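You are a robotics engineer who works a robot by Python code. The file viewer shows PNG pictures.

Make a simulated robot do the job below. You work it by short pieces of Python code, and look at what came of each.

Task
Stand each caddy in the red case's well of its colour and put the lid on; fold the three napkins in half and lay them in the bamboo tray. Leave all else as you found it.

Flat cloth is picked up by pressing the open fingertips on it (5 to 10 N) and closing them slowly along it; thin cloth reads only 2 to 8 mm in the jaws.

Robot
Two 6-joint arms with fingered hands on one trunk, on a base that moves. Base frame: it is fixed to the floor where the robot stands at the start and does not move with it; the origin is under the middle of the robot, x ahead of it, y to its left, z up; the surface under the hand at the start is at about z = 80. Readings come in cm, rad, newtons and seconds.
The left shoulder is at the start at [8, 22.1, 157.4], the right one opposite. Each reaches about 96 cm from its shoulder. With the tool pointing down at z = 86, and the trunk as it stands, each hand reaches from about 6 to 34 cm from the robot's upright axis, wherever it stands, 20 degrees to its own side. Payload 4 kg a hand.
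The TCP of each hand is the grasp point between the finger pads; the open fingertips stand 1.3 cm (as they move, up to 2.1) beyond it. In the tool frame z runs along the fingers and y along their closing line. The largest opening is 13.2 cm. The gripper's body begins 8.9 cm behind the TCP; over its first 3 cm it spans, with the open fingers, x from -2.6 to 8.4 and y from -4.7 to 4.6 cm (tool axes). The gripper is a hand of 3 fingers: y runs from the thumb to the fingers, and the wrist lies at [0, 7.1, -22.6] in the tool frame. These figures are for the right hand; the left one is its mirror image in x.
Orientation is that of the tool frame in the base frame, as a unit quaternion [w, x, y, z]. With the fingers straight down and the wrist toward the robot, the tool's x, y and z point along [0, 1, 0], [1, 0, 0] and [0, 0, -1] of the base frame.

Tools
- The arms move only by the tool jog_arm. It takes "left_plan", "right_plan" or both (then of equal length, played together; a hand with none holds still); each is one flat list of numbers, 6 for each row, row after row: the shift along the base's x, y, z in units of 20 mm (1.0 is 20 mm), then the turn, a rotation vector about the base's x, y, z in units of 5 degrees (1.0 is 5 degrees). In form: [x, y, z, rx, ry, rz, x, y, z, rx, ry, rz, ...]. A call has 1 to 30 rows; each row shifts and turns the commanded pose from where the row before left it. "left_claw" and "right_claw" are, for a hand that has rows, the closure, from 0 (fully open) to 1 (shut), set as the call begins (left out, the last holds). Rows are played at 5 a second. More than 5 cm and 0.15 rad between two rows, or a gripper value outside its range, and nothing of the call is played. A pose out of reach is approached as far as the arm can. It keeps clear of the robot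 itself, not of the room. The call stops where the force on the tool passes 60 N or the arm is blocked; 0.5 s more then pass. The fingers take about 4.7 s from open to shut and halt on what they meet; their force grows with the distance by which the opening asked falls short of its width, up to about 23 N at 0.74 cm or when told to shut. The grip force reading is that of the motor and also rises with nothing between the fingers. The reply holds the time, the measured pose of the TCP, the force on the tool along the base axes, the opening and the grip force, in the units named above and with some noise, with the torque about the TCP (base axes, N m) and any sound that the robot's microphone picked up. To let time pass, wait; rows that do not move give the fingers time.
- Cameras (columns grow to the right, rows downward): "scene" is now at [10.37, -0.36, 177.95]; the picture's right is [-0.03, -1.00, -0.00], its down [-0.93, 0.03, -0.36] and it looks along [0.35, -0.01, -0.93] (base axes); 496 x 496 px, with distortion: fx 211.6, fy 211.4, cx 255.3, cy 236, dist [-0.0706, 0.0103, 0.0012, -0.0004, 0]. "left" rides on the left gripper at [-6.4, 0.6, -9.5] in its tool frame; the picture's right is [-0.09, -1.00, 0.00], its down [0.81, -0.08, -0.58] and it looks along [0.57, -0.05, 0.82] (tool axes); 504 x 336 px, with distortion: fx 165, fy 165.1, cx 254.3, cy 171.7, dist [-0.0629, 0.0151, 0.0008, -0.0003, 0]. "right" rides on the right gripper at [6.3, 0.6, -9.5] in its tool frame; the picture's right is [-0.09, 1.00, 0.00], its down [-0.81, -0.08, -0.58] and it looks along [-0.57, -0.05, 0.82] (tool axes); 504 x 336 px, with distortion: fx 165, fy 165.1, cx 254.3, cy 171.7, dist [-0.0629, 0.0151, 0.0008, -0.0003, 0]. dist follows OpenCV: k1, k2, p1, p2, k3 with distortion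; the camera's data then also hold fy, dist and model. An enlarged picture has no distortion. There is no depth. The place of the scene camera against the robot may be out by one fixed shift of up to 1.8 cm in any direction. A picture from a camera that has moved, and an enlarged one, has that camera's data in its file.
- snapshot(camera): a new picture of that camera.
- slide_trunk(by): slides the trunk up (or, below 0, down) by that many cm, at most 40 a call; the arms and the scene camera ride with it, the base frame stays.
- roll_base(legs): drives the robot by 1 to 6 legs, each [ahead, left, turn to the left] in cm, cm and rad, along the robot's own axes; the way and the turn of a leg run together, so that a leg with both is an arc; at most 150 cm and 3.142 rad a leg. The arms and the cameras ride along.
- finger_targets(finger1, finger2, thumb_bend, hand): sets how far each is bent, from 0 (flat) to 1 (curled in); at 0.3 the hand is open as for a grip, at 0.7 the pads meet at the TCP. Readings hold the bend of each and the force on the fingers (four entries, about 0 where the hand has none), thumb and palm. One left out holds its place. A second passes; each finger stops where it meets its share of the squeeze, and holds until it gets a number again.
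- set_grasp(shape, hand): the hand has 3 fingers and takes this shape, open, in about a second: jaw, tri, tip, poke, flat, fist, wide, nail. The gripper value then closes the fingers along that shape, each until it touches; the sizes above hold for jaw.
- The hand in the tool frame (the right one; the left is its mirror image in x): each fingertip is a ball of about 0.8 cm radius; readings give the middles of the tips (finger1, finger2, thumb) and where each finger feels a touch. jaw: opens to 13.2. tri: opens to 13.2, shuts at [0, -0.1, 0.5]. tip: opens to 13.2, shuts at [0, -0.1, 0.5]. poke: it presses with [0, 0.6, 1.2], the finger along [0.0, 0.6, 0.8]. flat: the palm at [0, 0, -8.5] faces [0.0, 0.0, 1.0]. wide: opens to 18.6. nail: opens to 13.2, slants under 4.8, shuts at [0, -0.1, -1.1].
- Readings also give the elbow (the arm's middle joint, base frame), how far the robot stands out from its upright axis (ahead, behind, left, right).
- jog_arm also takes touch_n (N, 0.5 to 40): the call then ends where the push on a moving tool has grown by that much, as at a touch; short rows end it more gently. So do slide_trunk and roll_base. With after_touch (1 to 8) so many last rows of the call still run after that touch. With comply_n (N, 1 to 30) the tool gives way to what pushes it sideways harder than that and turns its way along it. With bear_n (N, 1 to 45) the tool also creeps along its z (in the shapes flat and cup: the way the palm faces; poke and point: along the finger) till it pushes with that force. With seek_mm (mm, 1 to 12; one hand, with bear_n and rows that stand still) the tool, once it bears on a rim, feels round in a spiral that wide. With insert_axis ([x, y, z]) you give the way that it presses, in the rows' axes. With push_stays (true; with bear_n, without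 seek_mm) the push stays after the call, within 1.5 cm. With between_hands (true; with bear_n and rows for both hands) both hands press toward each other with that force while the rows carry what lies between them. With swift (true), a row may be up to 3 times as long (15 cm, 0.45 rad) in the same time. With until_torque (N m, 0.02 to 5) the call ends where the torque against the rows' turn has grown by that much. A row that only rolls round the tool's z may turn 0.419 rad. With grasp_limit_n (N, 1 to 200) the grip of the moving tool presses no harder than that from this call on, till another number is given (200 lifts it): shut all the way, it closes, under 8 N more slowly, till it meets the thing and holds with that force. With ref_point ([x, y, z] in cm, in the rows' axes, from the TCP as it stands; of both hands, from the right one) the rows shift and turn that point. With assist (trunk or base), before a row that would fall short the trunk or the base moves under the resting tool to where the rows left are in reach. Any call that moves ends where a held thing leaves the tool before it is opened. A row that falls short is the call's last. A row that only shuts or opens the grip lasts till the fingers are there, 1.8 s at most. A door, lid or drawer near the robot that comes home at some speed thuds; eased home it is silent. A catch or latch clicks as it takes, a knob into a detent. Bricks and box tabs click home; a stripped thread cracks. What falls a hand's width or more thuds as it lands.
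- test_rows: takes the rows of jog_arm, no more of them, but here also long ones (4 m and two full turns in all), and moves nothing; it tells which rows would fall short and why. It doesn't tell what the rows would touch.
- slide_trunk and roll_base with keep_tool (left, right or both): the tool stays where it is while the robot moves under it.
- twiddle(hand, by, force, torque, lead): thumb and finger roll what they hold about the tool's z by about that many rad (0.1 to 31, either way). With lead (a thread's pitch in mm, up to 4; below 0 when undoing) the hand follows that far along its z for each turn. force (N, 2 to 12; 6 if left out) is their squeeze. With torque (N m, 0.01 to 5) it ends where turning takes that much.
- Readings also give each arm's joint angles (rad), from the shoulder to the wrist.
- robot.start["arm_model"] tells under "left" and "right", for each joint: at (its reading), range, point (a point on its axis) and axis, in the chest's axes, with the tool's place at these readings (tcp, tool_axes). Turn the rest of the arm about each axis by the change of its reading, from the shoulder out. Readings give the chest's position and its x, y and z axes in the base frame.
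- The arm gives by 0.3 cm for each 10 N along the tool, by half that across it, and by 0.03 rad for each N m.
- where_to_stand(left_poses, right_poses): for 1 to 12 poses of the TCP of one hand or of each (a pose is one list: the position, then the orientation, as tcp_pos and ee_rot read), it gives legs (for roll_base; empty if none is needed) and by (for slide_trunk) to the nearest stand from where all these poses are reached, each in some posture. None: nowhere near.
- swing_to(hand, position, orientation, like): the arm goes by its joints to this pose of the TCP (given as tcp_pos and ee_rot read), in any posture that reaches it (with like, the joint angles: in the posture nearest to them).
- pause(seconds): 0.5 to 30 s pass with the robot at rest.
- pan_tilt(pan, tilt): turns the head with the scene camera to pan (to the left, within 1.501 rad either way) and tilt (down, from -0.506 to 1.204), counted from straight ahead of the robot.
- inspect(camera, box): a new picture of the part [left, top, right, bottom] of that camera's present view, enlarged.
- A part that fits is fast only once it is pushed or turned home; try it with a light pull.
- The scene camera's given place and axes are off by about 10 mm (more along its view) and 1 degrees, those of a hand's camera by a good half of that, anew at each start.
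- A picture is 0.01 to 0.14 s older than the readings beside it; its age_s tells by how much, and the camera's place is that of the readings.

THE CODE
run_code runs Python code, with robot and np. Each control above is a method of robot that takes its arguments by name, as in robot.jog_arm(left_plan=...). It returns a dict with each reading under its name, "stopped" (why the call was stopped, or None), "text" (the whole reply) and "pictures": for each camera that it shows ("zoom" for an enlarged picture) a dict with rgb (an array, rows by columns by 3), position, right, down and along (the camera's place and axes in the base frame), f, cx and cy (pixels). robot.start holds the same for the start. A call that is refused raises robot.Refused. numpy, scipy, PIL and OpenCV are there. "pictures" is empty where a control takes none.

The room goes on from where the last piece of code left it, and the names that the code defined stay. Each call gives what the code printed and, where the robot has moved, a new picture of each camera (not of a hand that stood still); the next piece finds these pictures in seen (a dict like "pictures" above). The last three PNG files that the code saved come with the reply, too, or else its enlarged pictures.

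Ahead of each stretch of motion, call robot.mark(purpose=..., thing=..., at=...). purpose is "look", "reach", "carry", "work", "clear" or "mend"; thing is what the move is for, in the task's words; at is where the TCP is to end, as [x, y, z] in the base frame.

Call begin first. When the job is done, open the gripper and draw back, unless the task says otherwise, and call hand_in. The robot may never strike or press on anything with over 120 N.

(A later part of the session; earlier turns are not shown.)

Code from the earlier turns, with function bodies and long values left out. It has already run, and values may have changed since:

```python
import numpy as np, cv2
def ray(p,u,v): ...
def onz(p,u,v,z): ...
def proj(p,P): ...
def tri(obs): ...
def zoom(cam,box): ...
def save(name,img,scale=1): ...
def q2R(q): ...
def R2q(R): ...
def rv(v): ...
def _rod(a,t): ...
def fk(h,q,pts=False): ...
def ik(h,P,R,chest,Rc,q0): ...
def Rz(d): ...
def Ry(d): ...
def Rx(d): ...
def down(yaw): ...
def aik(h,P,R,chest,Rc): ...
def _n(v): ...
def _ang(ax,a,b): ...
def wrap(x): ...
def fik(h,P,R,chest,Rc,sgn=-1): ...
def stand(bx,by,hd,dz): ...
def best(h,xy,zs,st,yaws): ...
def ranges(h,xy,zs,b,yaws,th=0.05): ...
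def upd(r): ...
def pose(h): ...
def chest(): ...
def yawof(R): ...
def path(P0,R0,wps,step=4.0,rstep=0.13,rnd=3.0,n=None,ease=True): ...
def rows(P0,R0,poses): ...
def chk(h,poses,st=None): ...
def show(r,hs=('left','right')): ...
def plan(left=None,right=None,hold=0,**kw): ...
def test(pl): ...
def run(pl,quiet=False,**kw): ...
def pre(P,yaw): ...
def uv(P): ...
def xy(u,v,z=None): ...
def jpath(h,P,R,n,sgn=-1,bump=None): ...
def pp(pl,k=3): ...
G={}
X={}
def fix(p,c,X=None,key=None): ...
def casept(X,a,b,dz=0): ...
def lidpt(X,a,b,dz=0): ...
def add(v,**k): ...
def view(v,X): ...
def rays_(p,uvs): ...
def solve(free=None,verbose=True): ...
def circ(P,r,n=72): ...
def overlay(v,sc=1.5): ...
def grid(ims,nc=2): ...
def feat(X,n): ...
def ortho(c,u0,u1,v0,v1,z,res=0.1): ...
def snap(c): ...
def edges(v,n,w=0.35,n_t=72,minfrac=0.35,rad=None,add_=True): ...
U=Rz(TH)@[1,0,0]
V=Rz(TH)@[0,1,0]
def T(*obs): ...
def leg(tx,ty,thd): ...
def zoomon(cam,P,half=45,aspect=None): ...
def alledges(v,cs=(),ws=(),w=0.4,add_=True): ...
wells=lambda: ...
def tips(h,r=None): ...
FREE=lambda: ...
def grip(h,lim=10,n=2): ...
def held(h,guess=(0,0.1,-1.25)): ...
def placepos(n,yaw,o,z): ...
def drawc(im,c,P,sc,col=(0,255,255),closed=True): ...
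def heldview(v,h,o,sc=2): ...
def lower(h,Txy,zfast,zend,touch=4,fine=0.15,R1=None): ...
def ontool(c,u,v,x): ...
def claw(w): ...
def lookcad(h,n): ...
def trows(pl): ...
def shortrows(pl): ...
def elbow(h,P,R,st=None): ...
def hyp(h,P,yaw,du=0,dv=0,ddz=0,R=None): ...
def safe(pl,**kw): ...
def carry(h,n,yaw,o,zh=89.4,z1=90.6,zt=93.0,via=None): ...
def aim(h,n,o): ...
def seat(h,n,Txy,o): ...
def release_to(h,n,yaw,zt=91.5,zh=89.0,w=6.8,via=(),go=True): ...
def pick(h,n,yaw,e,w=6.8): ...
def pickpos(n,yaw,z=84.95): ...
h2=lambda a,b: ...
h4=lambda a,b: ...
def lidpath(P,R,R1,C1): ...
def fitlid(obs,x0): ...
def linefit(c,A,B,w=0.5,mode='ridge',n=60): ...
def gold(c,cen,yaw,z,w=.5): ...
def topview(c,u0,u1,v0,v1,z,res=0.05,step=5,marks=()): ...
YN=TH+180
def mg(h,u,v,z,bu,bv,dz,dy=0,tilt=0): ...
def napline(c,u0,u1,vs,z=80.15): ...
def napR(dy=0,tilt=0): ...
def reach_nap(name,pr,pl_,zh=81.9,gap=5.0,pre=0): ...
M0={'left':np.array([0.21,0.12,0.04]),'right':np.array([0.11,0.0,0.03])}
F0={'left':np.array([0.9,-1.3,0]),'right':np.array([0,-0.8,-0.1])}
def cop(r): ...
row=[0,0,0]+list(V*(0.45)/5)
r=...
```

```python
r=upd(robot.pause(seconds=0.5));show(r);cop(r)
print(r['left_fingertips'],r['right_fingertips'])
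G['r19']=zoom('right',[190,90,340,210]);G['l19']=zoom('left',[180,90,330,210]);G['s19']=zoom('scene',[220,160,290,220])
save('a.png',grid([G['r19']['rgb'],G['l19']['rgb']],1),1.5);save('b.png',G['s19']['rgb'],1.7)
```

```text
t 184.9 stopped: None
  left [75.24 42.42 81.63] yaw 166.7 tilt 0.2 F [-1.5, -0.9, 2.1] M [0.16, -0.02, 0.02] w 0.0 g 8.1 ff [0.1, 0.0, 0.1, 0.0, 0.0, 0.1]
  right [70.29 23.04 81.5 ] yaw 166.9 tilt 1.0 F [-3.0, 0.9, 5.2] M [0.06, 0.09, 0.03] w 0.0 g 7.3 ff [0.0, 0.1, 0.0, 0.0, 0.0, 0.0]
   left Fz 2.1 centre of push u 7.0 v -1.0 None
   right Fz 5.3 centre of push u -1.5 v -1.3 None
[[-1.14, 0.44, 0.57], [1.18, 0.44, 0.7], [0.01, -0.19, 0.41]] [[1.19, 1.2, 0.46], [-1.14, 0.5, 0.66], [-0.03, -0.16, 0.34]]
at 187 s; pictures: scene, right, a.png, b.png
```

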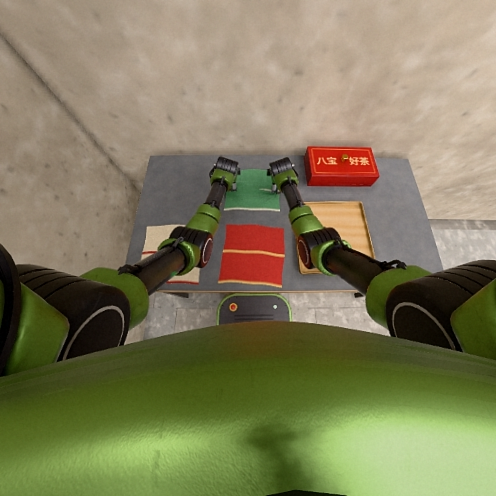

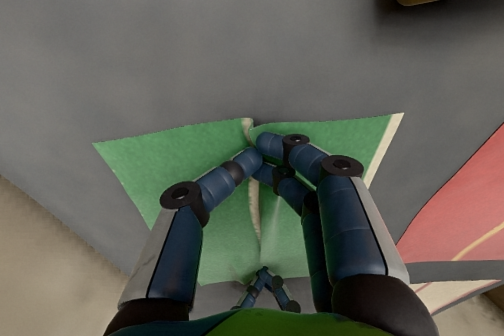

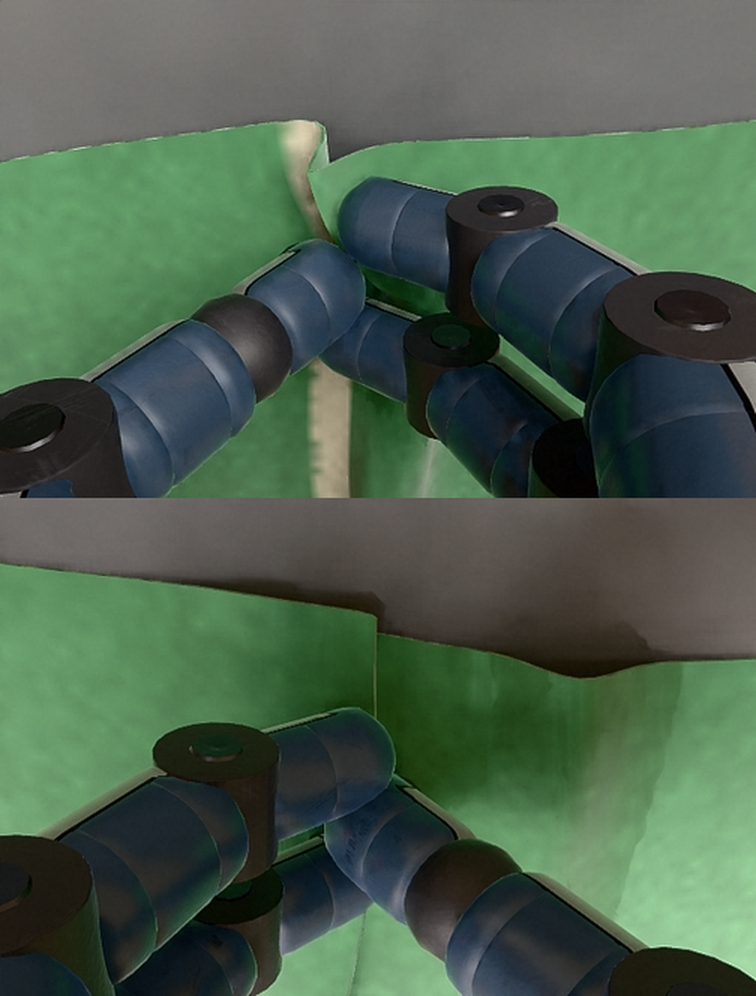

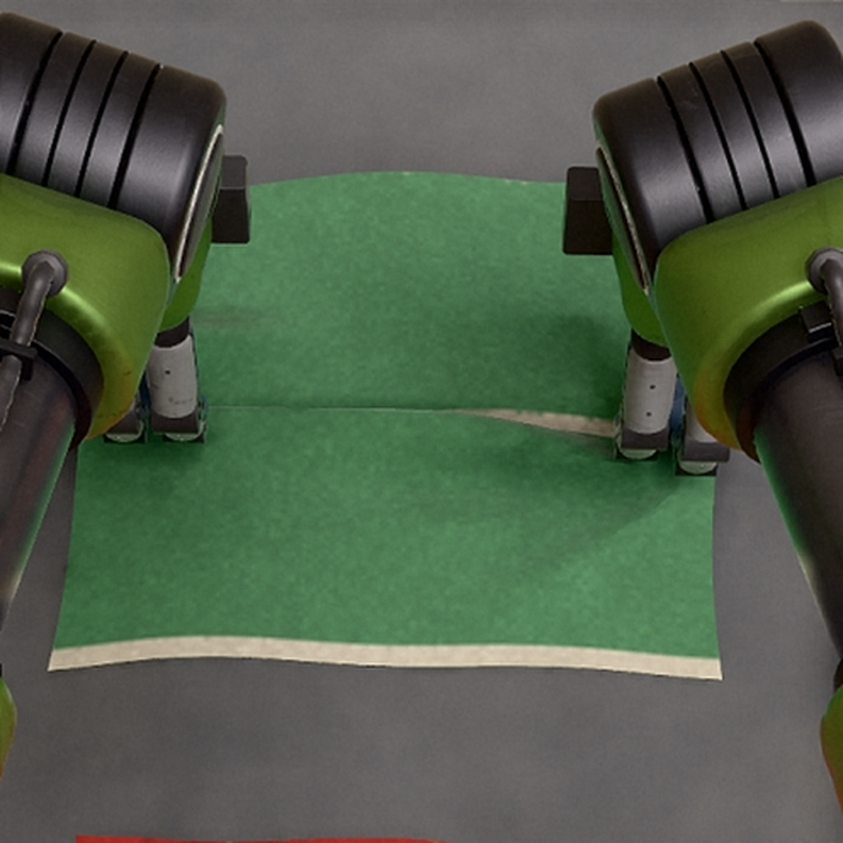

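```python
def both(d,n=None,step=2.0,**kw):
    pl=plan(left=[(pose('left')[0]+d,None)],right=[(pose('right')[0]+d,None)],step=step);return run(pl,**kw)
robot.mark(purpose='work',thing='green napkin',at=list(pose('right')[0]+[0,0,3]))
r=both(np.array([0,0,3.0]),step=0.8,grasp_limit_n=20)
print(r['left_fingertips'],r['right_fingertips'])
G['r20']=zoom('right',[150,70,370,230]);G['l20']=zoom('left',[150,70,370,230]);G['s20']=zoom('scene',[220,160,290,220])
save('a.png',grid([G['r20']['rgb'],G['l20']['rgb']],1),1.5);save('b.png',G['s20']['rgb'],1.7)
```

```text
t 189.0 stopped: None
  left [75.32 42.39 84.52] yaw 166.7 tilt 0.2 F [0.0, -0.9, -1.4] M [0.13, -0.04, 0.03] w 0.0 g 3.1 ff [0.1, 0.0, 0.0, 0.1, 0.0, 0.0]
  right [70.29 23.05 84.31] yaw 166.9 tilt 0.8 F [-0.2, -0.2, -0.6] M [0.04, -0.07, -0.01] w 0.0 g 20.0 ff [0.1, 0.1, 0.0, 0.0, 0.1, 0.0]
[[-1.18, 0.46, 0.45], [1.11, 0.37, 0.52], [0.0, -0.41, 0.28]] [[1.19, 0.86, 0.47], [-1.25, 0.33, 0.41], [-0.02, 0.15, 0.23]]
at 189 s; pictures: scene, right, left, a.png, b.png
```

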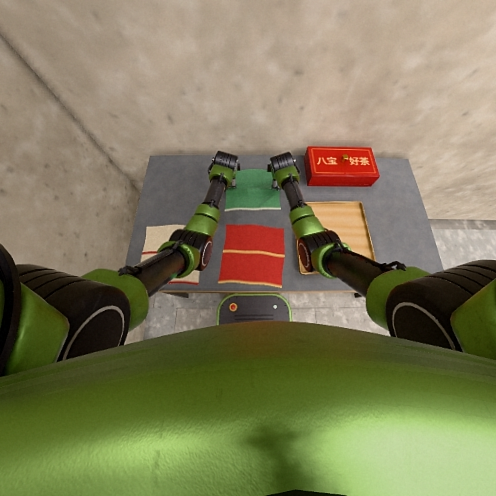

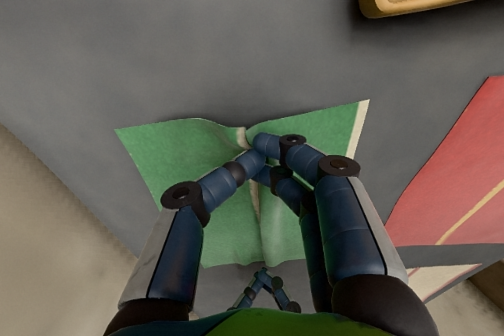

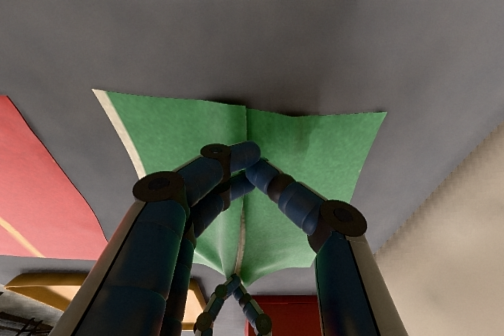

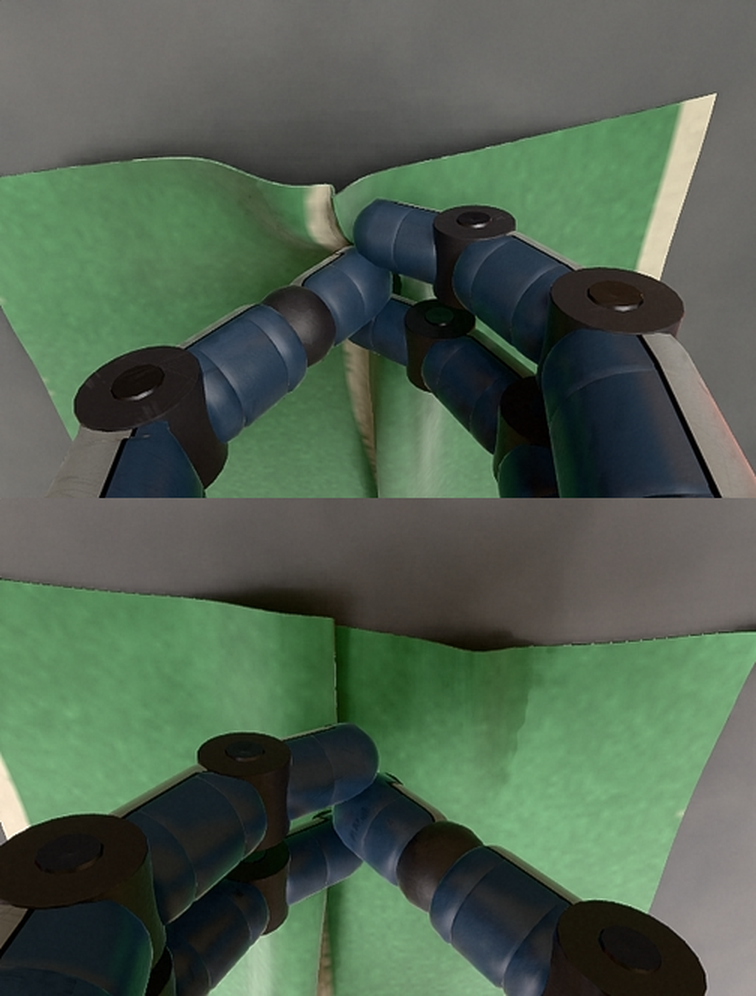

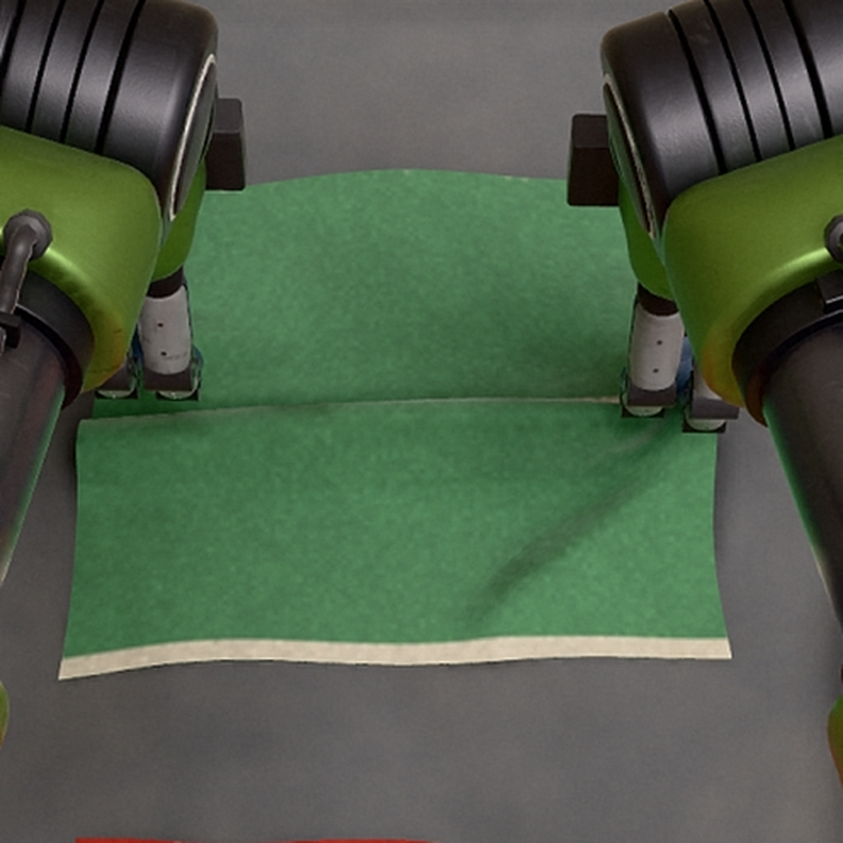

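```python
G['l20f']=snap('left')
save('a.png',np.hstack([topview(view('l20f',X),50,80,45,63,80.3,0.04,step=2),topview(view('s20',X),50,80,45,63,80.3,0.04,step=2)]))
print(uv(pose('left')[0]),uv(pose('right')[0]))
```

```text
[65.32 56.59] [64.26 36.64]
at 189 s; pictures: a.png
```

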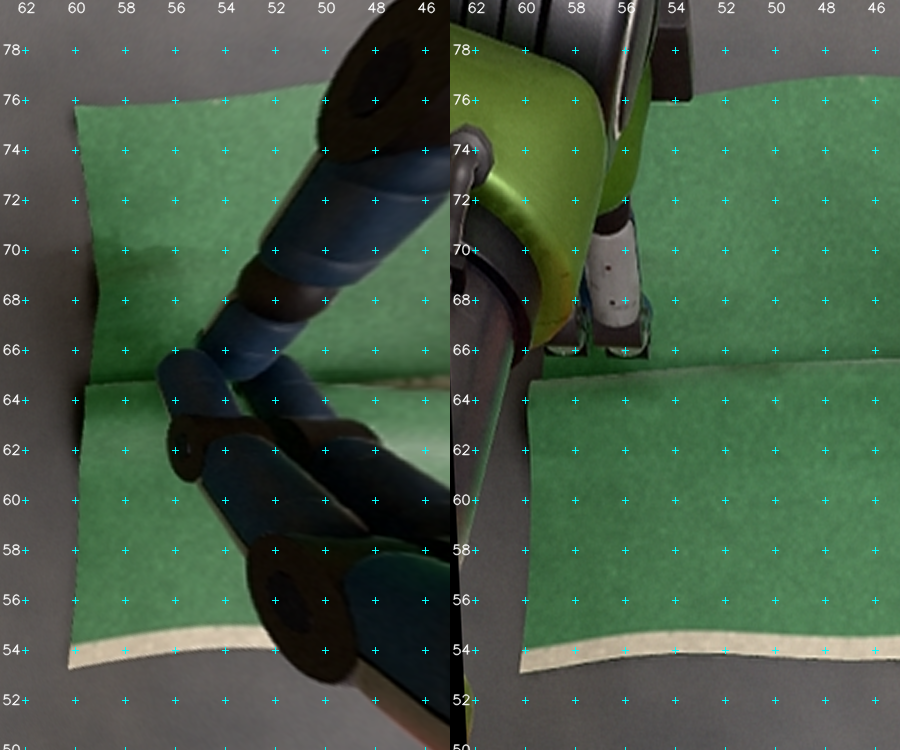

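```python
def napR(dy=0,tilt=0): return rv(V*np.radians(0.4-tilt))@down(YN+dy)
Tl=xy(64.75,56.7,81.8);PR,RR_=pose('right')
robot.mark(purpose='mend',thing='green napkin',at=list(Tl))
pl=plan(left=[(Tl,napR(-1.7))],right=[(np.r_[PR[:2],82.0],None)],step=0.6)
r=run(pl,left_claw=claw(3.4))
M0['left']=np.array(r['left_moment']);F0['left']=np.array(r['left_wrist_force'])
r=upd(robot.jog_arm(left_plan=[0]*24,bear_n=4,grasp_limit_n=200));show(r,['left']);cop(r)
r=upd(robot.jog_arm(left_plan=[0]*48,bear_n=4,left_claw=claw(7.0)));show(r);cop(r)
G['l21']=snap('left');G['s21']=zoom('scene',[220,160,290,220])
save('a.png',np.hstack([topview(view('l21',X),50,80,45,63,80.3,0.04,step=2),topview(view('s21',X),50,80,32,63,80.3,0.04,step=2)]))
```

```text
t 190.8 stopped: None
  left [74.72 42.61 81.72] yaw 166.7 tilt 0.4 F [0.8, -0.4, -0.8] M [0.07, 0.11, 0.01] w 3.33 g 0.1 ff [0.0, 0.1, 0.0, 0.0, 0.0, 0.0]
  right [70.31 23.01 82.05] yaw 166.9 tilt 0.8 F [0.1, -0.6, 0.5] M [0.11, -0.01, 0.03] w 0.0 g 20.1 ff [0.1, 0.0, 0.0, 0.0, 0.1, 0.0]
t 192.0 stopped: None
  left [74.82 42.58 81.48] yaw 166.7 tilt 0.4 F [-0.5, 0.4, 5.7] M [0.17, 0.26, 0.03] w 3.4 g 0.0 ff [0.0, 0.1, 0.0, 0.0, 0.1, 0.0]
   left Fz 6.5 centre of push u -2.6 v 1.0 None
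   right Fz 0.2 centre of push u 7.1 v -14.9 None
t 194.7 stopped: None
  left [74.85 42.53 81.43] yaw 166.7 tilt 0.4 F [1.8, -0.3, 5.0] M [0.09, 0.3, -0.01] w 7.34 g 0.0 ff [0.0, 0.0, 0.1, 0.1, 0.1, 0.1]
  right [70.29 23.01 82.04] yaw 166.9 tilt 0.8 F [0.3, -0.1, 0.2] M [0.01, 0.03, 0.02] w 0.0 g 19.4 ff [0.0, 0.0, 0.0, 0.1, 0.1, 0.0]
   left Fz 5.8 centre of push u -3.3 v -0.3 None
   right Fz 0.3 centre of push u -1.9 v -20.8 None
at 195 s; pictures: scene, right, left, a.png
```

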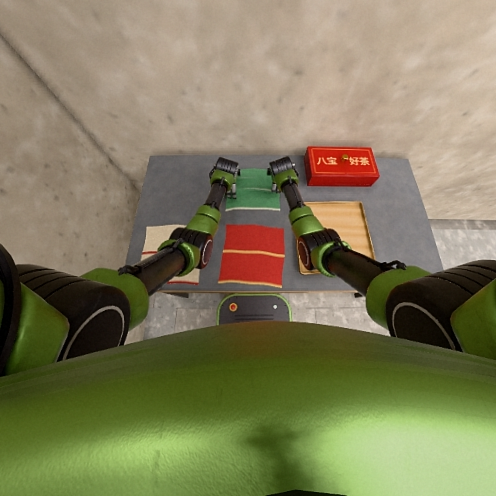

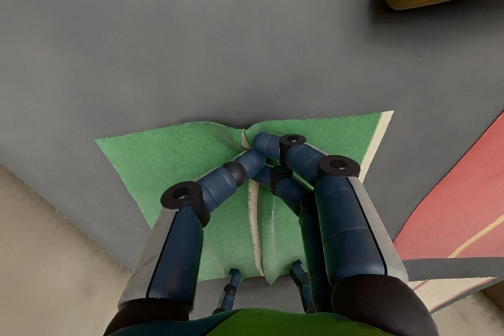

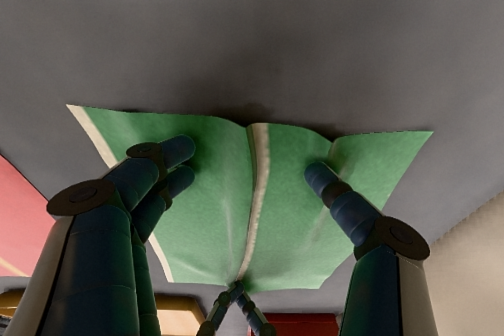

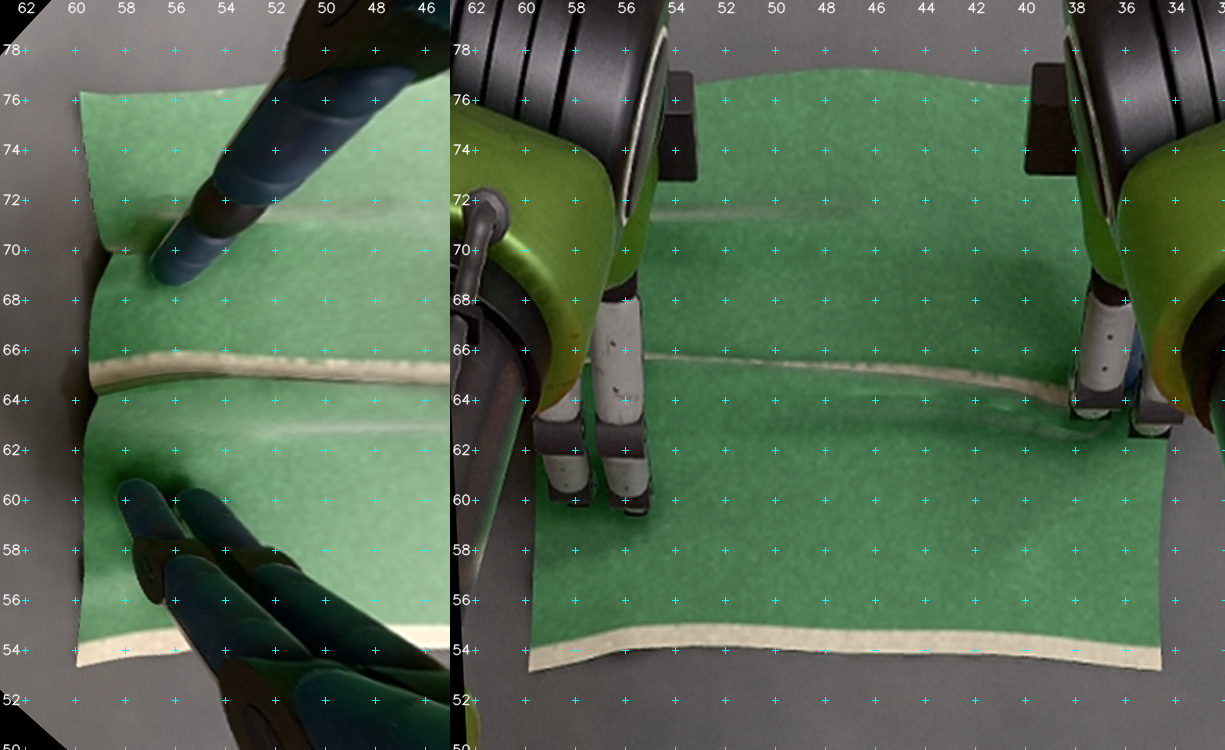

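```python
P,R=pose('left');Tl=xy(64.85,56.7,82.2);R1=rv(V*np.radians(0.5))@R
ps=[(Tl,R1)]*7+[(Tl-[0,0,0.25],R1),(Tl-[0,0,0.5],R1)]
r=run({'left':ps},left_claw=claw(3.4))
M0['left']=np.array(r['left_moment']);F0['left']=np.array(r['left_wrist_force'])
r=upd(robot.jog_arm(left_plan=[0]*30,bear_n=8));show(r,['left']);cop(r)
G['l22']=zoom('left',[150,70,370,230])
r=upd(robot.jog_arm(left_plan=[0]*6*9,bear_n=8,left_claw=1.0));show(r);cop(r);print(r['left_fingertips'])
G['l23']=zoom('left',[150,70,370,230])
save('a.png',grid([G['l22']['rgb'],G['l23']['rgb']],1),1.5)
```

```text
t 197.0 stopped: None
  left [74.8  42.64 81.5 ] yaw 166.7 tilt 0.7 F [0.4, -0.6, -0.1] M [0.1, 0.06, 0.02] w 6.98 g 0.0 ff [0.1, 0.0, 0.0, 0.1, 0.1, 0.1]
t 198.3 stopped: None
  left [74.84 42.62 81.46] yaw 166.7 tilt 0.2 F [-1.8, 0.2, 7.8] M [0.22, -0.16, 0.06] w 6.98 g 0.0 ff [0.0, 0.1, 0.0, 0.1, 0.0, 0.0]
   left Fz 7.9 centre of push u 2.4 v 2.0 None
   right Fz 0.2 centre of push u 1.2 v -5.9 None
t 205.5 stopped: None
  left [74.92 42.58 81.48] yaw 166.8 tilt 0.4 F [-0.7, 0.1, 9.2] M [0.15, -0.22, 0.06] w 7.07 g 0.0 ff [0.0, 0.0, 0.0, 0.0, 0.1, 0.1]
  right [70.29 23.02 82.06] yaw 166.9 tilt 0.8 F [0.5, -0.5, 0.2] M [0.08, 0.05, 0.04] w 0.0 g 19.8 ff [0.1, 0.0, 0.0, 0.0, 0.0, 0.0]
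   left Fz 9.3 centre of push u 2.8 v 1.1 None
   right Fz 0.3 centre of push u -8.6 v -7.9 None
[[-1.21, 4.29, 0.55], [1.11, 4.35, 0.53], [0.01, -4.43, 0.51]]
at 205 s; pictures: scene, a.png
```

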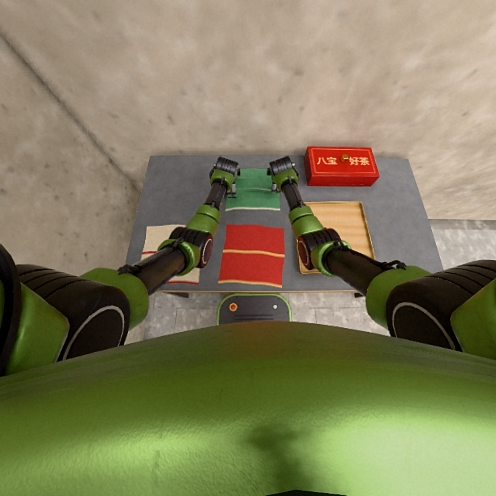

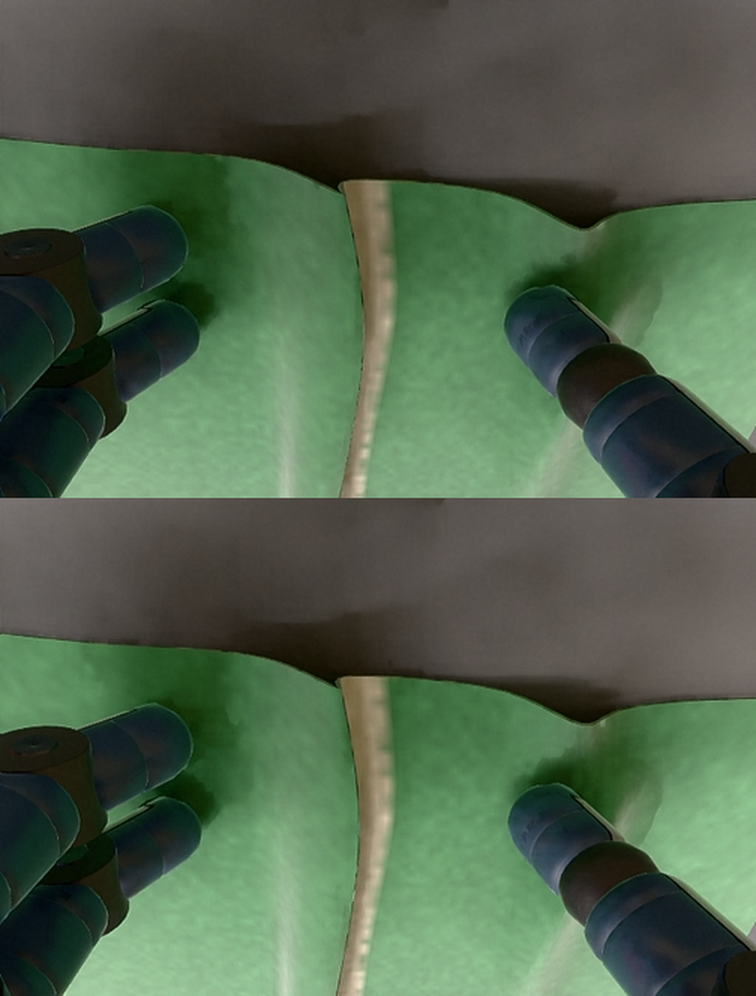

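```python
print(r['text'])
import inspect as _i
print(claw(3.4))
try: print(_i.signature(robot.jog_arm))
except Exception as e: print(e)
```

```text
clock: 205.5
left_tcp_pos: [74.92, 42.58, 81.48]
left_ee_rot: [-0.001, -0.621, 0.784, 0.003]
left_wrist_force: [-0.7, 0.1, 9.2]
left_mean force: [-1.24, 0.33, 7.82]
left_moment: [0.15, -0.22, 0.06]
left_width: 7.07
left_grasp_force: 0.0
left_shape: jaw
left_bend: [0.49, 0.49, 0.49]
left_finger forces: [0.0, 0.0, 0.0, 0.0, 0.1, 0.1]
left_fingertips: [[-1.21, 4.29, 0.55], [1.11, 4.35, 0.53], [0.01, -4.43, 0.51]]
left_joint angles: [-0.229, 0.452, 0.0, 0.991, -0.187, -0.77, -2.85]
left_elbow: [37.6, 58.2, 112.3]
right_tcp_pos: [70.29, 23.02, 82.06]
right_ee_rot: [-0.005, -0.622, 0.783, 0.005]
right_wrist_force: [0.5, -0.5, 0.2]
right_mean force: [0.45, -0.25, 0.08]
right_moment: [0.08, 0.05, 0.04]
right_width: 0.0
right_grasp_force: 19.8
right_shape: jaw
right_bend: [0.69, 0.72, 0.7]
right_finger forces: [0.1, 0.0, 0.0, 0.0, 0.0, 0.0]
right_fingertips: [[1.19, 0.86, 0.47], [-1.25, 0.33, 0.41], [-0.02, 0.15, 0.23]]
right_joint angles: [-0.23, 0.433, 0.0, 1.04, -0.223, -0.817, -2.789]
right_elbow: [29.9, 23.7, 111.9]
left joints allow a turn about the tool's z of: [0.0, -1.222]
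trunk travel left (down, up): [-69.6, 14.4]
robot x, y, heading: [7.56, 46.64, -0.205]
stands out: [74.0, 29.0, 31.0, 31.0]
chest position: [7.58, 46.42, 144.36]
chest axes: [[0.9793, -0.2024, -0.0019], [0.2024, 0.9793, 0.0], [0.0018, -0.0004, 1.0]]
head pan, tilt: [-0.028, 1.204]
0.748091603053435
(**given)
at 205 s; pictures: none, as the robot has not moved
```

```python
r=upd(robot.jog_arm(left_plan=[0,0,0.45,0,0,0]+[0]*6*7,left_claw=claw(3.5),grasp_limit_n=22));show(r,['left']);print(r['left_fingertips'],r['left_bend'])
print([l for l in r['text'].split('\n') if not l.startswith(('left_','right_'))])
```

```text
t 207.1 stopped: None
  left [74.77 42.61 81.91] yaw 166.8 tilt 0.8 F [0.3, -1.0, -1.2] M [0.17, 0.02, 0.03] w 6.95 g 0.0 ff [0.0, 0.0, 0.0, 0.0, 0.0, 0.0]
[[-1.21, 4.29, 0.55], [1.16, 4.24, 0.52], [0.03, -4.46, 0.33]] [0.49, 0.49, 0.49]
['clock: 207.1', "left joints allow a turn about the tool's z of: [0.0, -1.222]", 'trunk travel left (down, up): [-69.6, 14.4]', 'robot x, y, heading: [7.56, 46.64, -0.205]', 'stands out: [74.0, 29.0, 31.0, 31.0]', 'chest position: [7.74, 46.39, 144.36]', 'chest axes: [[0.9793, -0.2024, -0.0031], [0.2024, 0.9793, 0.0], [0.003, -0.0006, 1.0]]', 'head pan, tilt: [-0.028, 1.204]']
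at 207 s; pictures: scene, left
```

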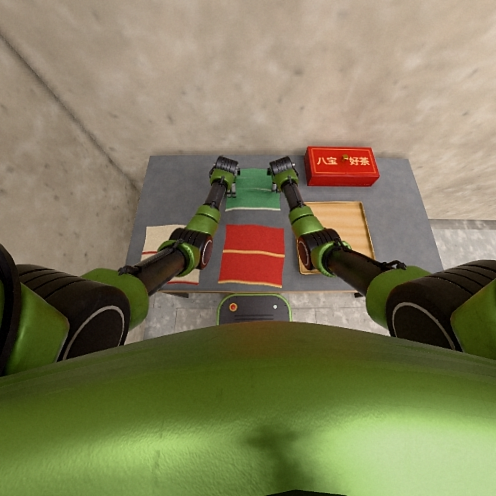

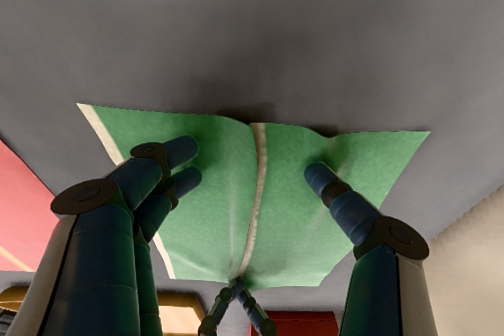

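```python
r=upd(robot.jog_arm(left_plan=[0,0,0.25,0,0,0]+[0]*6*2,left_claw=claw(8.0)));show(r,['left']);print(r['left_fingertips'],r['left_bend'])
if r['left_width']>7.5:
    r=upd(robot.jog_arm(left_plan=[0]*6*2,left_claw=claw(3.5)));show(r,['left']);print(r['left_fingertips'],r['left_bend'])
```

```text
t 210.1 stopped: None
  left [74.77 42.61 82.34] yaw 166.8 tilt 0.8 F [0.7, -0.7, -1.1] M [0.12, 0.07, 0.03] w 7.88 g 0.0 ff [0.0, 0.1, 0.1, 0.0, 0.0, 0.0]
[[-1.18, 4.63, 0.5], [1.28, 4.7, 0.59], [-0.03, -4.86, 0.41]] [0.46, 0.46, 0.46]
t 211.9 stopped: None
  left [74.78 42.6  82.35] yaw 166.8 tilt 0.8 F [0.9, -0.5, -1.0] M [0.08, 0.12, 0.02] w 3.49 g 0.1 ff [0.0, 0.1, 0.1, 0.0, 0.0, 0.0]
[[-1.19, 2.47, 0.59], [1.21, 2.43, 0.54], [-0.03, -2.59, 0.41]] [0.6, 0.6, 0.59]
at 212 s; pictures: scene, left
```

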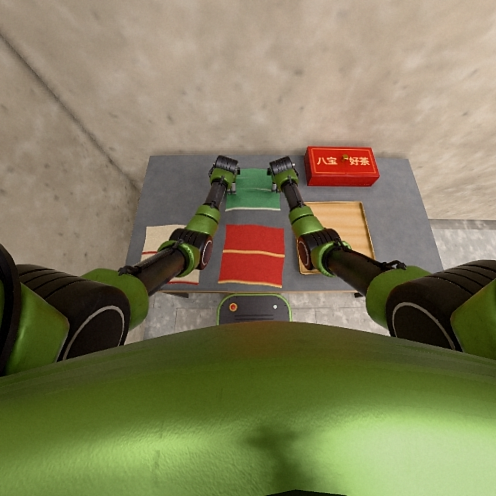

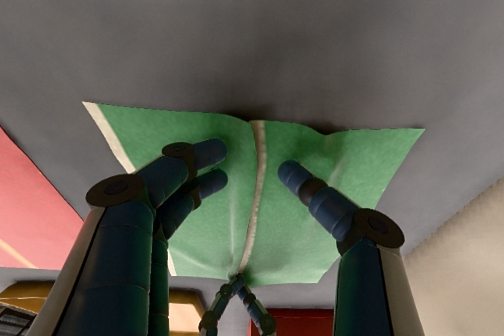

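```python
P,R=pose('left')
robot.mark(purpose='work',thing='green napkin',at=list(xy(64.85,56.7,81.4)))
M0['left']=np.array(r['left_moment']);F0['left']=np.array(r['left_wrist_force'])
R1=rv(V*np.radians(-0.15))@R
r=run({'left':[(xy(64.8,56.7,81.95),R1),(xy(64.8,56.7,81.65),R1)]+[(xy(64.8,56.7,81.65),R1)]*3},bear_n=8);cop(r)
r=upd(robot.jog_arm(left_plan=[0]*6*8,bear_n=8,left_claw=1.0));show(r);cop(r);print(r['left_fingertips'])
G['l23']=zoom('left',[150,70,370,230])
save('a.png',G['l23']['rgb'],1.8)
```

```text
t 213.6 stopped: None
  left [74.94 42.67 81.49] yaw 166.8 tilt 0.4 F [-1.5, 1.4, 11.4] M [0.14, 0.01, 0.07] w 3.29 g 0.1 ff [0.0, 0.0, 0.0, 0.0, 0.1, 0.0]
   left Fz 12.4 centre of push u 0.8 v 0.7 None
   right Fz 0.0 centre of push u 24.0 v -7.4 None
t 216.9 stopped: None
  left [74.84 42.66 81.27] yaw 166.7 tilt 0.7 F [-2.6, 1.1, 8.9] M [0.03, 0.13, 0.0] w 0.86 g 21.7 ff [0.0, 0.1, 0.1, 0.0, 0.1, 0.0]
  right [70.28 23.03 82.06] yaw 166.9 tilt 0.8 F [0.1, 0.0, -0.2] M [0.01, -0.03, 0.02] w 0.0 g 20.5 ff [0.0, 0.0, 0.0, 0.0, 0.1, 0.0]
   left Fz 9.9 centre of push u 0.0 v -0.5 None
   right Fz -0.1 centre of push u 9.9 v -18.4 None
[[-1.23, 0.59, 0.1], [1.21, -0.06, 0.31], [0.0, -0.78, 0.04]]
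at 217 s; pictures: scene, left, a.png
```

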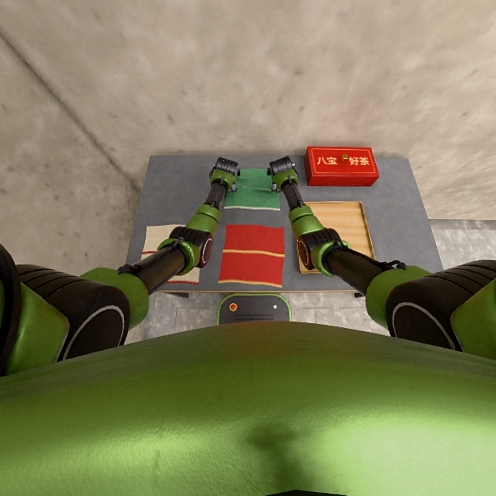

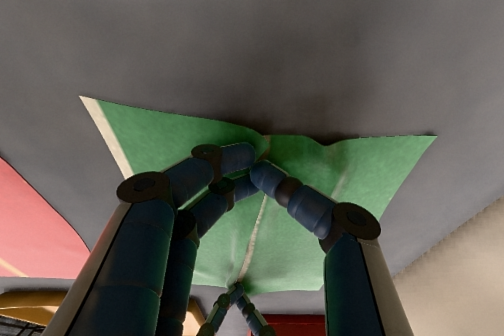

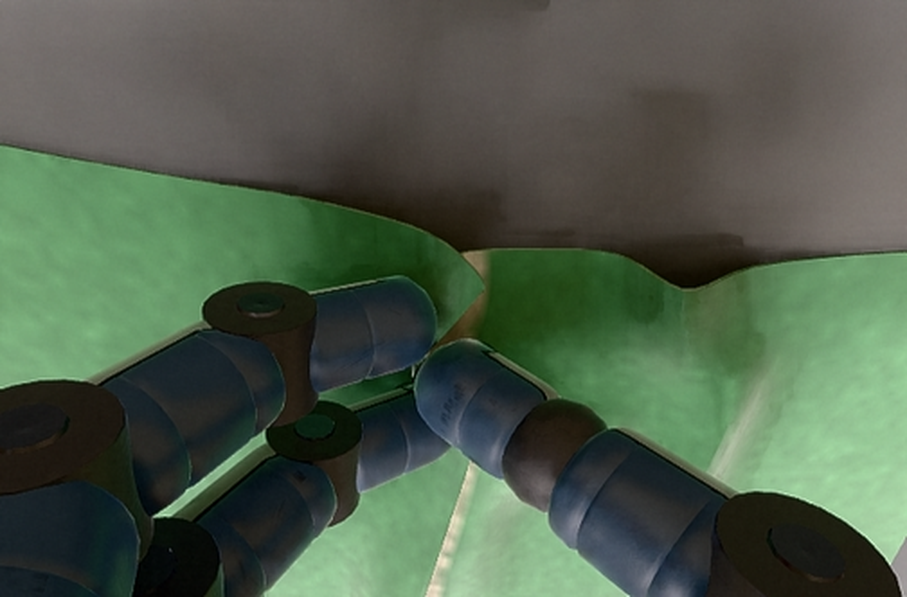

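```python
def move2(wr,wl=None,R=None,step=2.0,rnd=1.0,**kw):
    """wr, wl: lists of (u,v,z)"""
    pl=plan(right=[(xy(*w),R) for w in wr],left=[(xy(*w),R) for w in wl],step=step,rnd=rnd);return safe(pl,**kw)
robot.mark(purpose='work',thing='green napkin',at=list(xy(64.3,36.6,96)))
r=move2([(64.3,36.6,87)],[(64.7,56.7,87)],step=1.2)
G['s24']=zoom('scene',[215,150,295,225]);save('a.png',G['s24']['rgb'],1.6)
```

```text
plan left 6 min margin 0.11 at 5/6, end 0.11, max joint step 0.05
  plan right 6 min margin 0.17 at 5/6, end 0.17, max joint step 0.04
t 218.6 stopped: None
  left [74.69 42.64 86.65] yaw 166.8 tilt 0.8 F [0.0, -1.2, -0.6] M [0.18, -0.02, 0.04] w 0.56 g 22.2 ff [0.0, 0.0, 0.0, 0.0, 0.0, 0.0]
  right [70.37 22.94 86.99] yaw 166.9 tilt 0.8 F [-0.3, -0.1, -0.7] M [0.04, -0.09, 0.0] w 0.0 g 20.1 ff [0.0, 0.1, 0.0, 0.0, 0.0, 0.1]
at 219 s; pictures: scene, right, left, a.png
```

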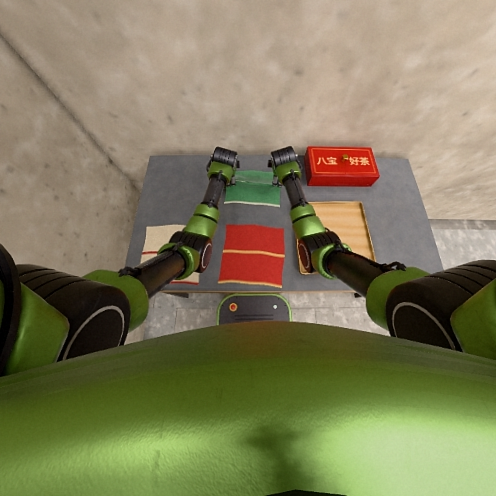

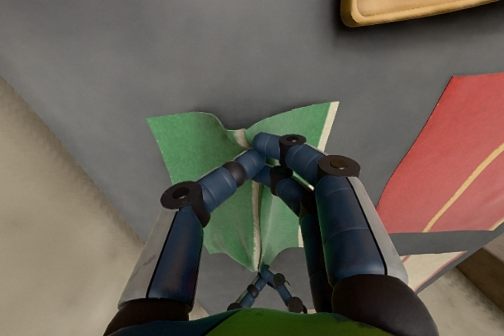

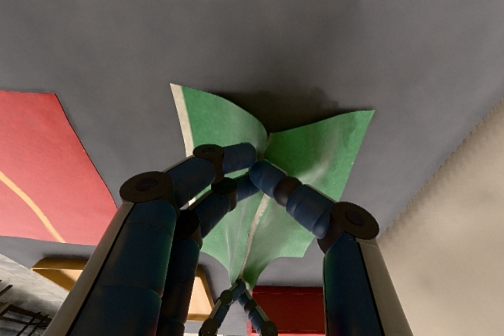

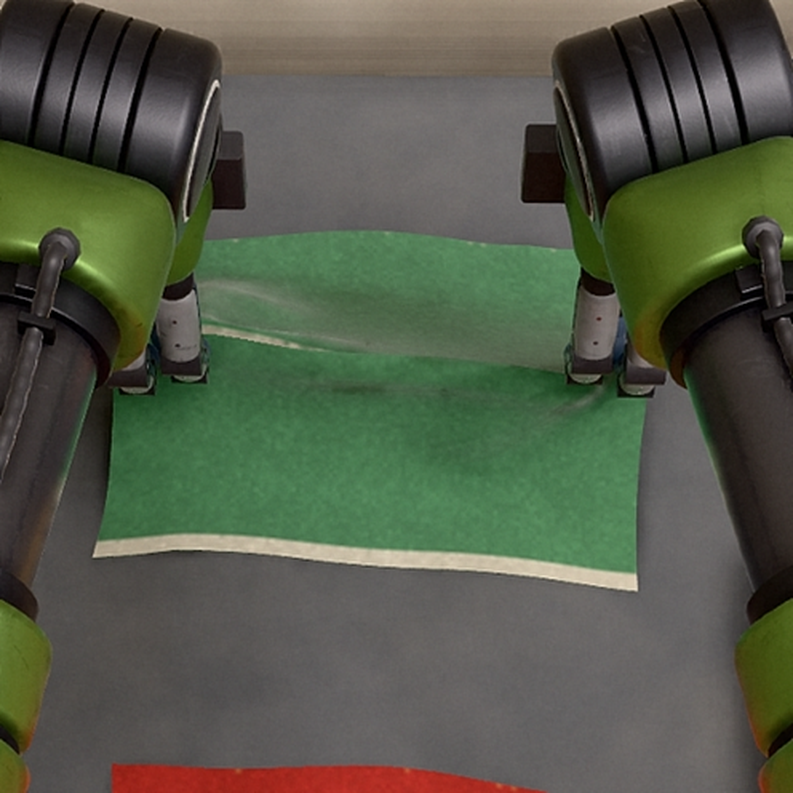

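```python
robot.mark(purpose='work',thing='green napkin',at=list(xy(54,36.8,97)))
r=move2([(64,36.6,95),(54,36.8,97)],[(64.2,56.8,95),(54,57.0,97)],R=napR(0),step=2.0,rnd=2.0)
G['s25']=zoom('scene',[210,150,300,235]);G['r25']=zoom('right',[160,60,360,300]);G['l25']=zoom('left',[160,60,360,300])
save('a.png',G['s25']['rgb'],1.6);save('b.png',grid([G['r25']['rgb'],G['l25']['rgb']],1),1.6)
```

```text
plan left 12 min margin 0.11 at 3/12, end 0.12, max joint step 0.08
  plan right 12 min margin 0.09 at 5/12, end 0.12, max joint step 0.08
t 221.5 stopped: None
  left [64.34 45.02 96.99] yaw 168.3 tilt 0.4 F [0.6, -1.1, -0.8] M [0.17, 0.08, 0.02] w 0.56 g 22.1 ff [0.0, 0.0, 0.0, 0.0, 0.0, 0.0]
  right [60.25 25.23 96.94] yaw 168.3 tilt 0.4 F [0.2, -0.5, 0.1] M [0.1, -0.01, 0.02] w 0.0 g 20.0 ff [0.1, 0.1, 0.1, 0.1, 0.0, 0.1]
at 223 s; pictures: scene, right, left, a.png, b.png
```

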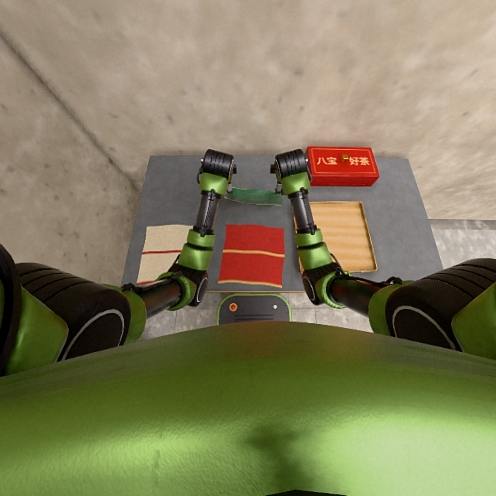

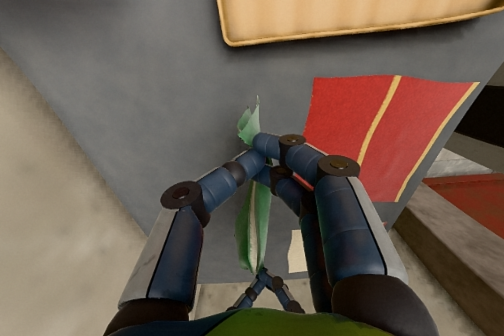

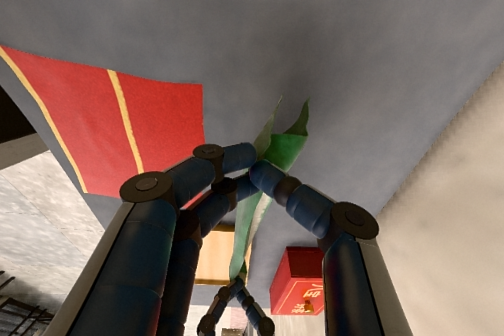

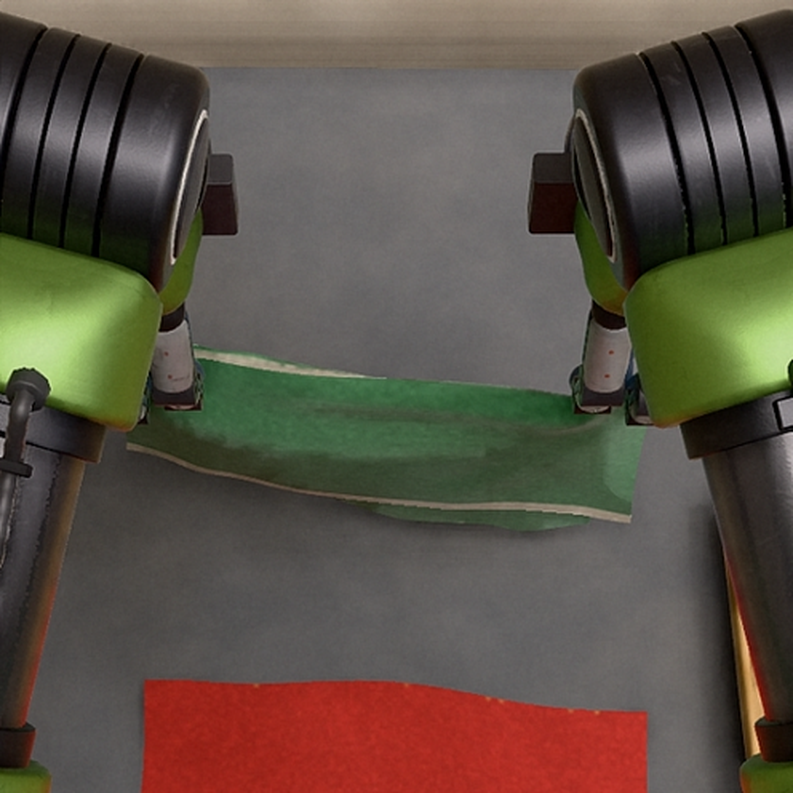

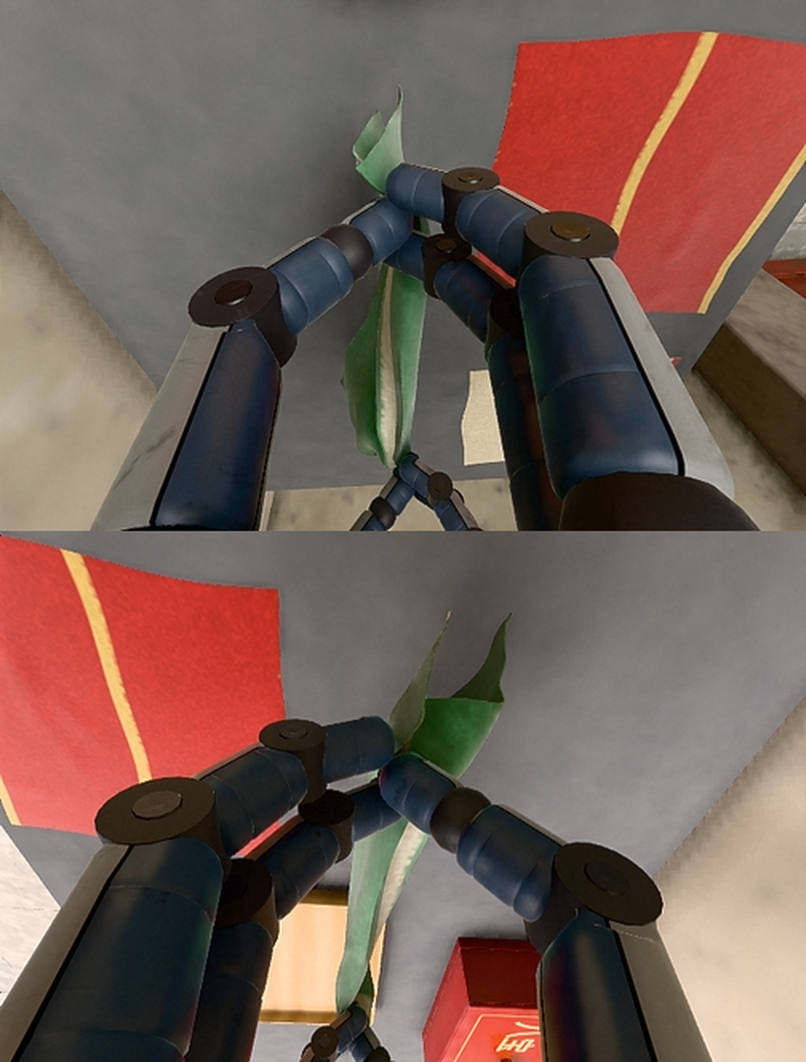

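```python
def uvz(P): return np.r_[uv(P),P[2]]
k=1.6
for nm,o_ in dict(NL=[('s25',127/k,447/k),('l25',448/k,81/k)],NR=[('s25',632/k,521/k),('r25',400/k,86/k)]).items():
    P,e=T(*o_);print(nm,uvz(P),e)
def onv(c,a,b,v):
    o_,d=ray(c,a,b);return uvz(o_+d*(v-o_@V)/(d@V))
for v in (59,60,61): print('FL',onv(view('l25',X),511/k,82/k,v))
for v in (34,35,36): print('FR',onv(view('r25',X),378/k,112/k,v))
def onu(c,a,b,u):
    o_,d=ray(c,a,b);return uvz(o_+d*(u-o_@U)/(d@U))
c=view('s25',X)
for u in (54,55): print([onu(c,a/k,b/k,u) for a,b in [(430,506),(430,522),(540,510),(540,531),(230,358),(500,385)]])
G['r25b']=zoom('right',[215,80,295,160]);G['l25b']=zoom('left',[235,85,325,175])
save('a.png',grid([G['r25b']['rgb'],G['l25b']['rgb']],1),1.6)
```

```text
NL [56.94 59.94 85.69] [0.02, 0.02]
NR [52.67 34.51 85.44] [0.09, 0.09]
FL [63.14 59.   76.96]
FL [60.79 60.   84.07]
FL [58.43 61.   91.18]
FR [53.86 34.   93.19]
FR [54.   35.   89.09]
FR [54.14 36.   85.  ]
[array([54.  , 44.55, 84.67]), array([54.  , 44.51, 83.01]), array([54.  , 38.91, 84.17]), array([54.  , 38.73, 81.96]), array([54.  , 53.72, 97.91]), array([54.  , 41.67, 95.64])]
[array([55.  , 44.49, 82.9 ]), array([55.  , 44.44, 81.2 ]), array([55.  , 38.72, 82.39]), array([55.  , 38.54, 80.13]), array([55.  , 53.85, 96.42]), array([55.  , 41.54, 94.11])]
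at 223 s; pictures: a.png
```

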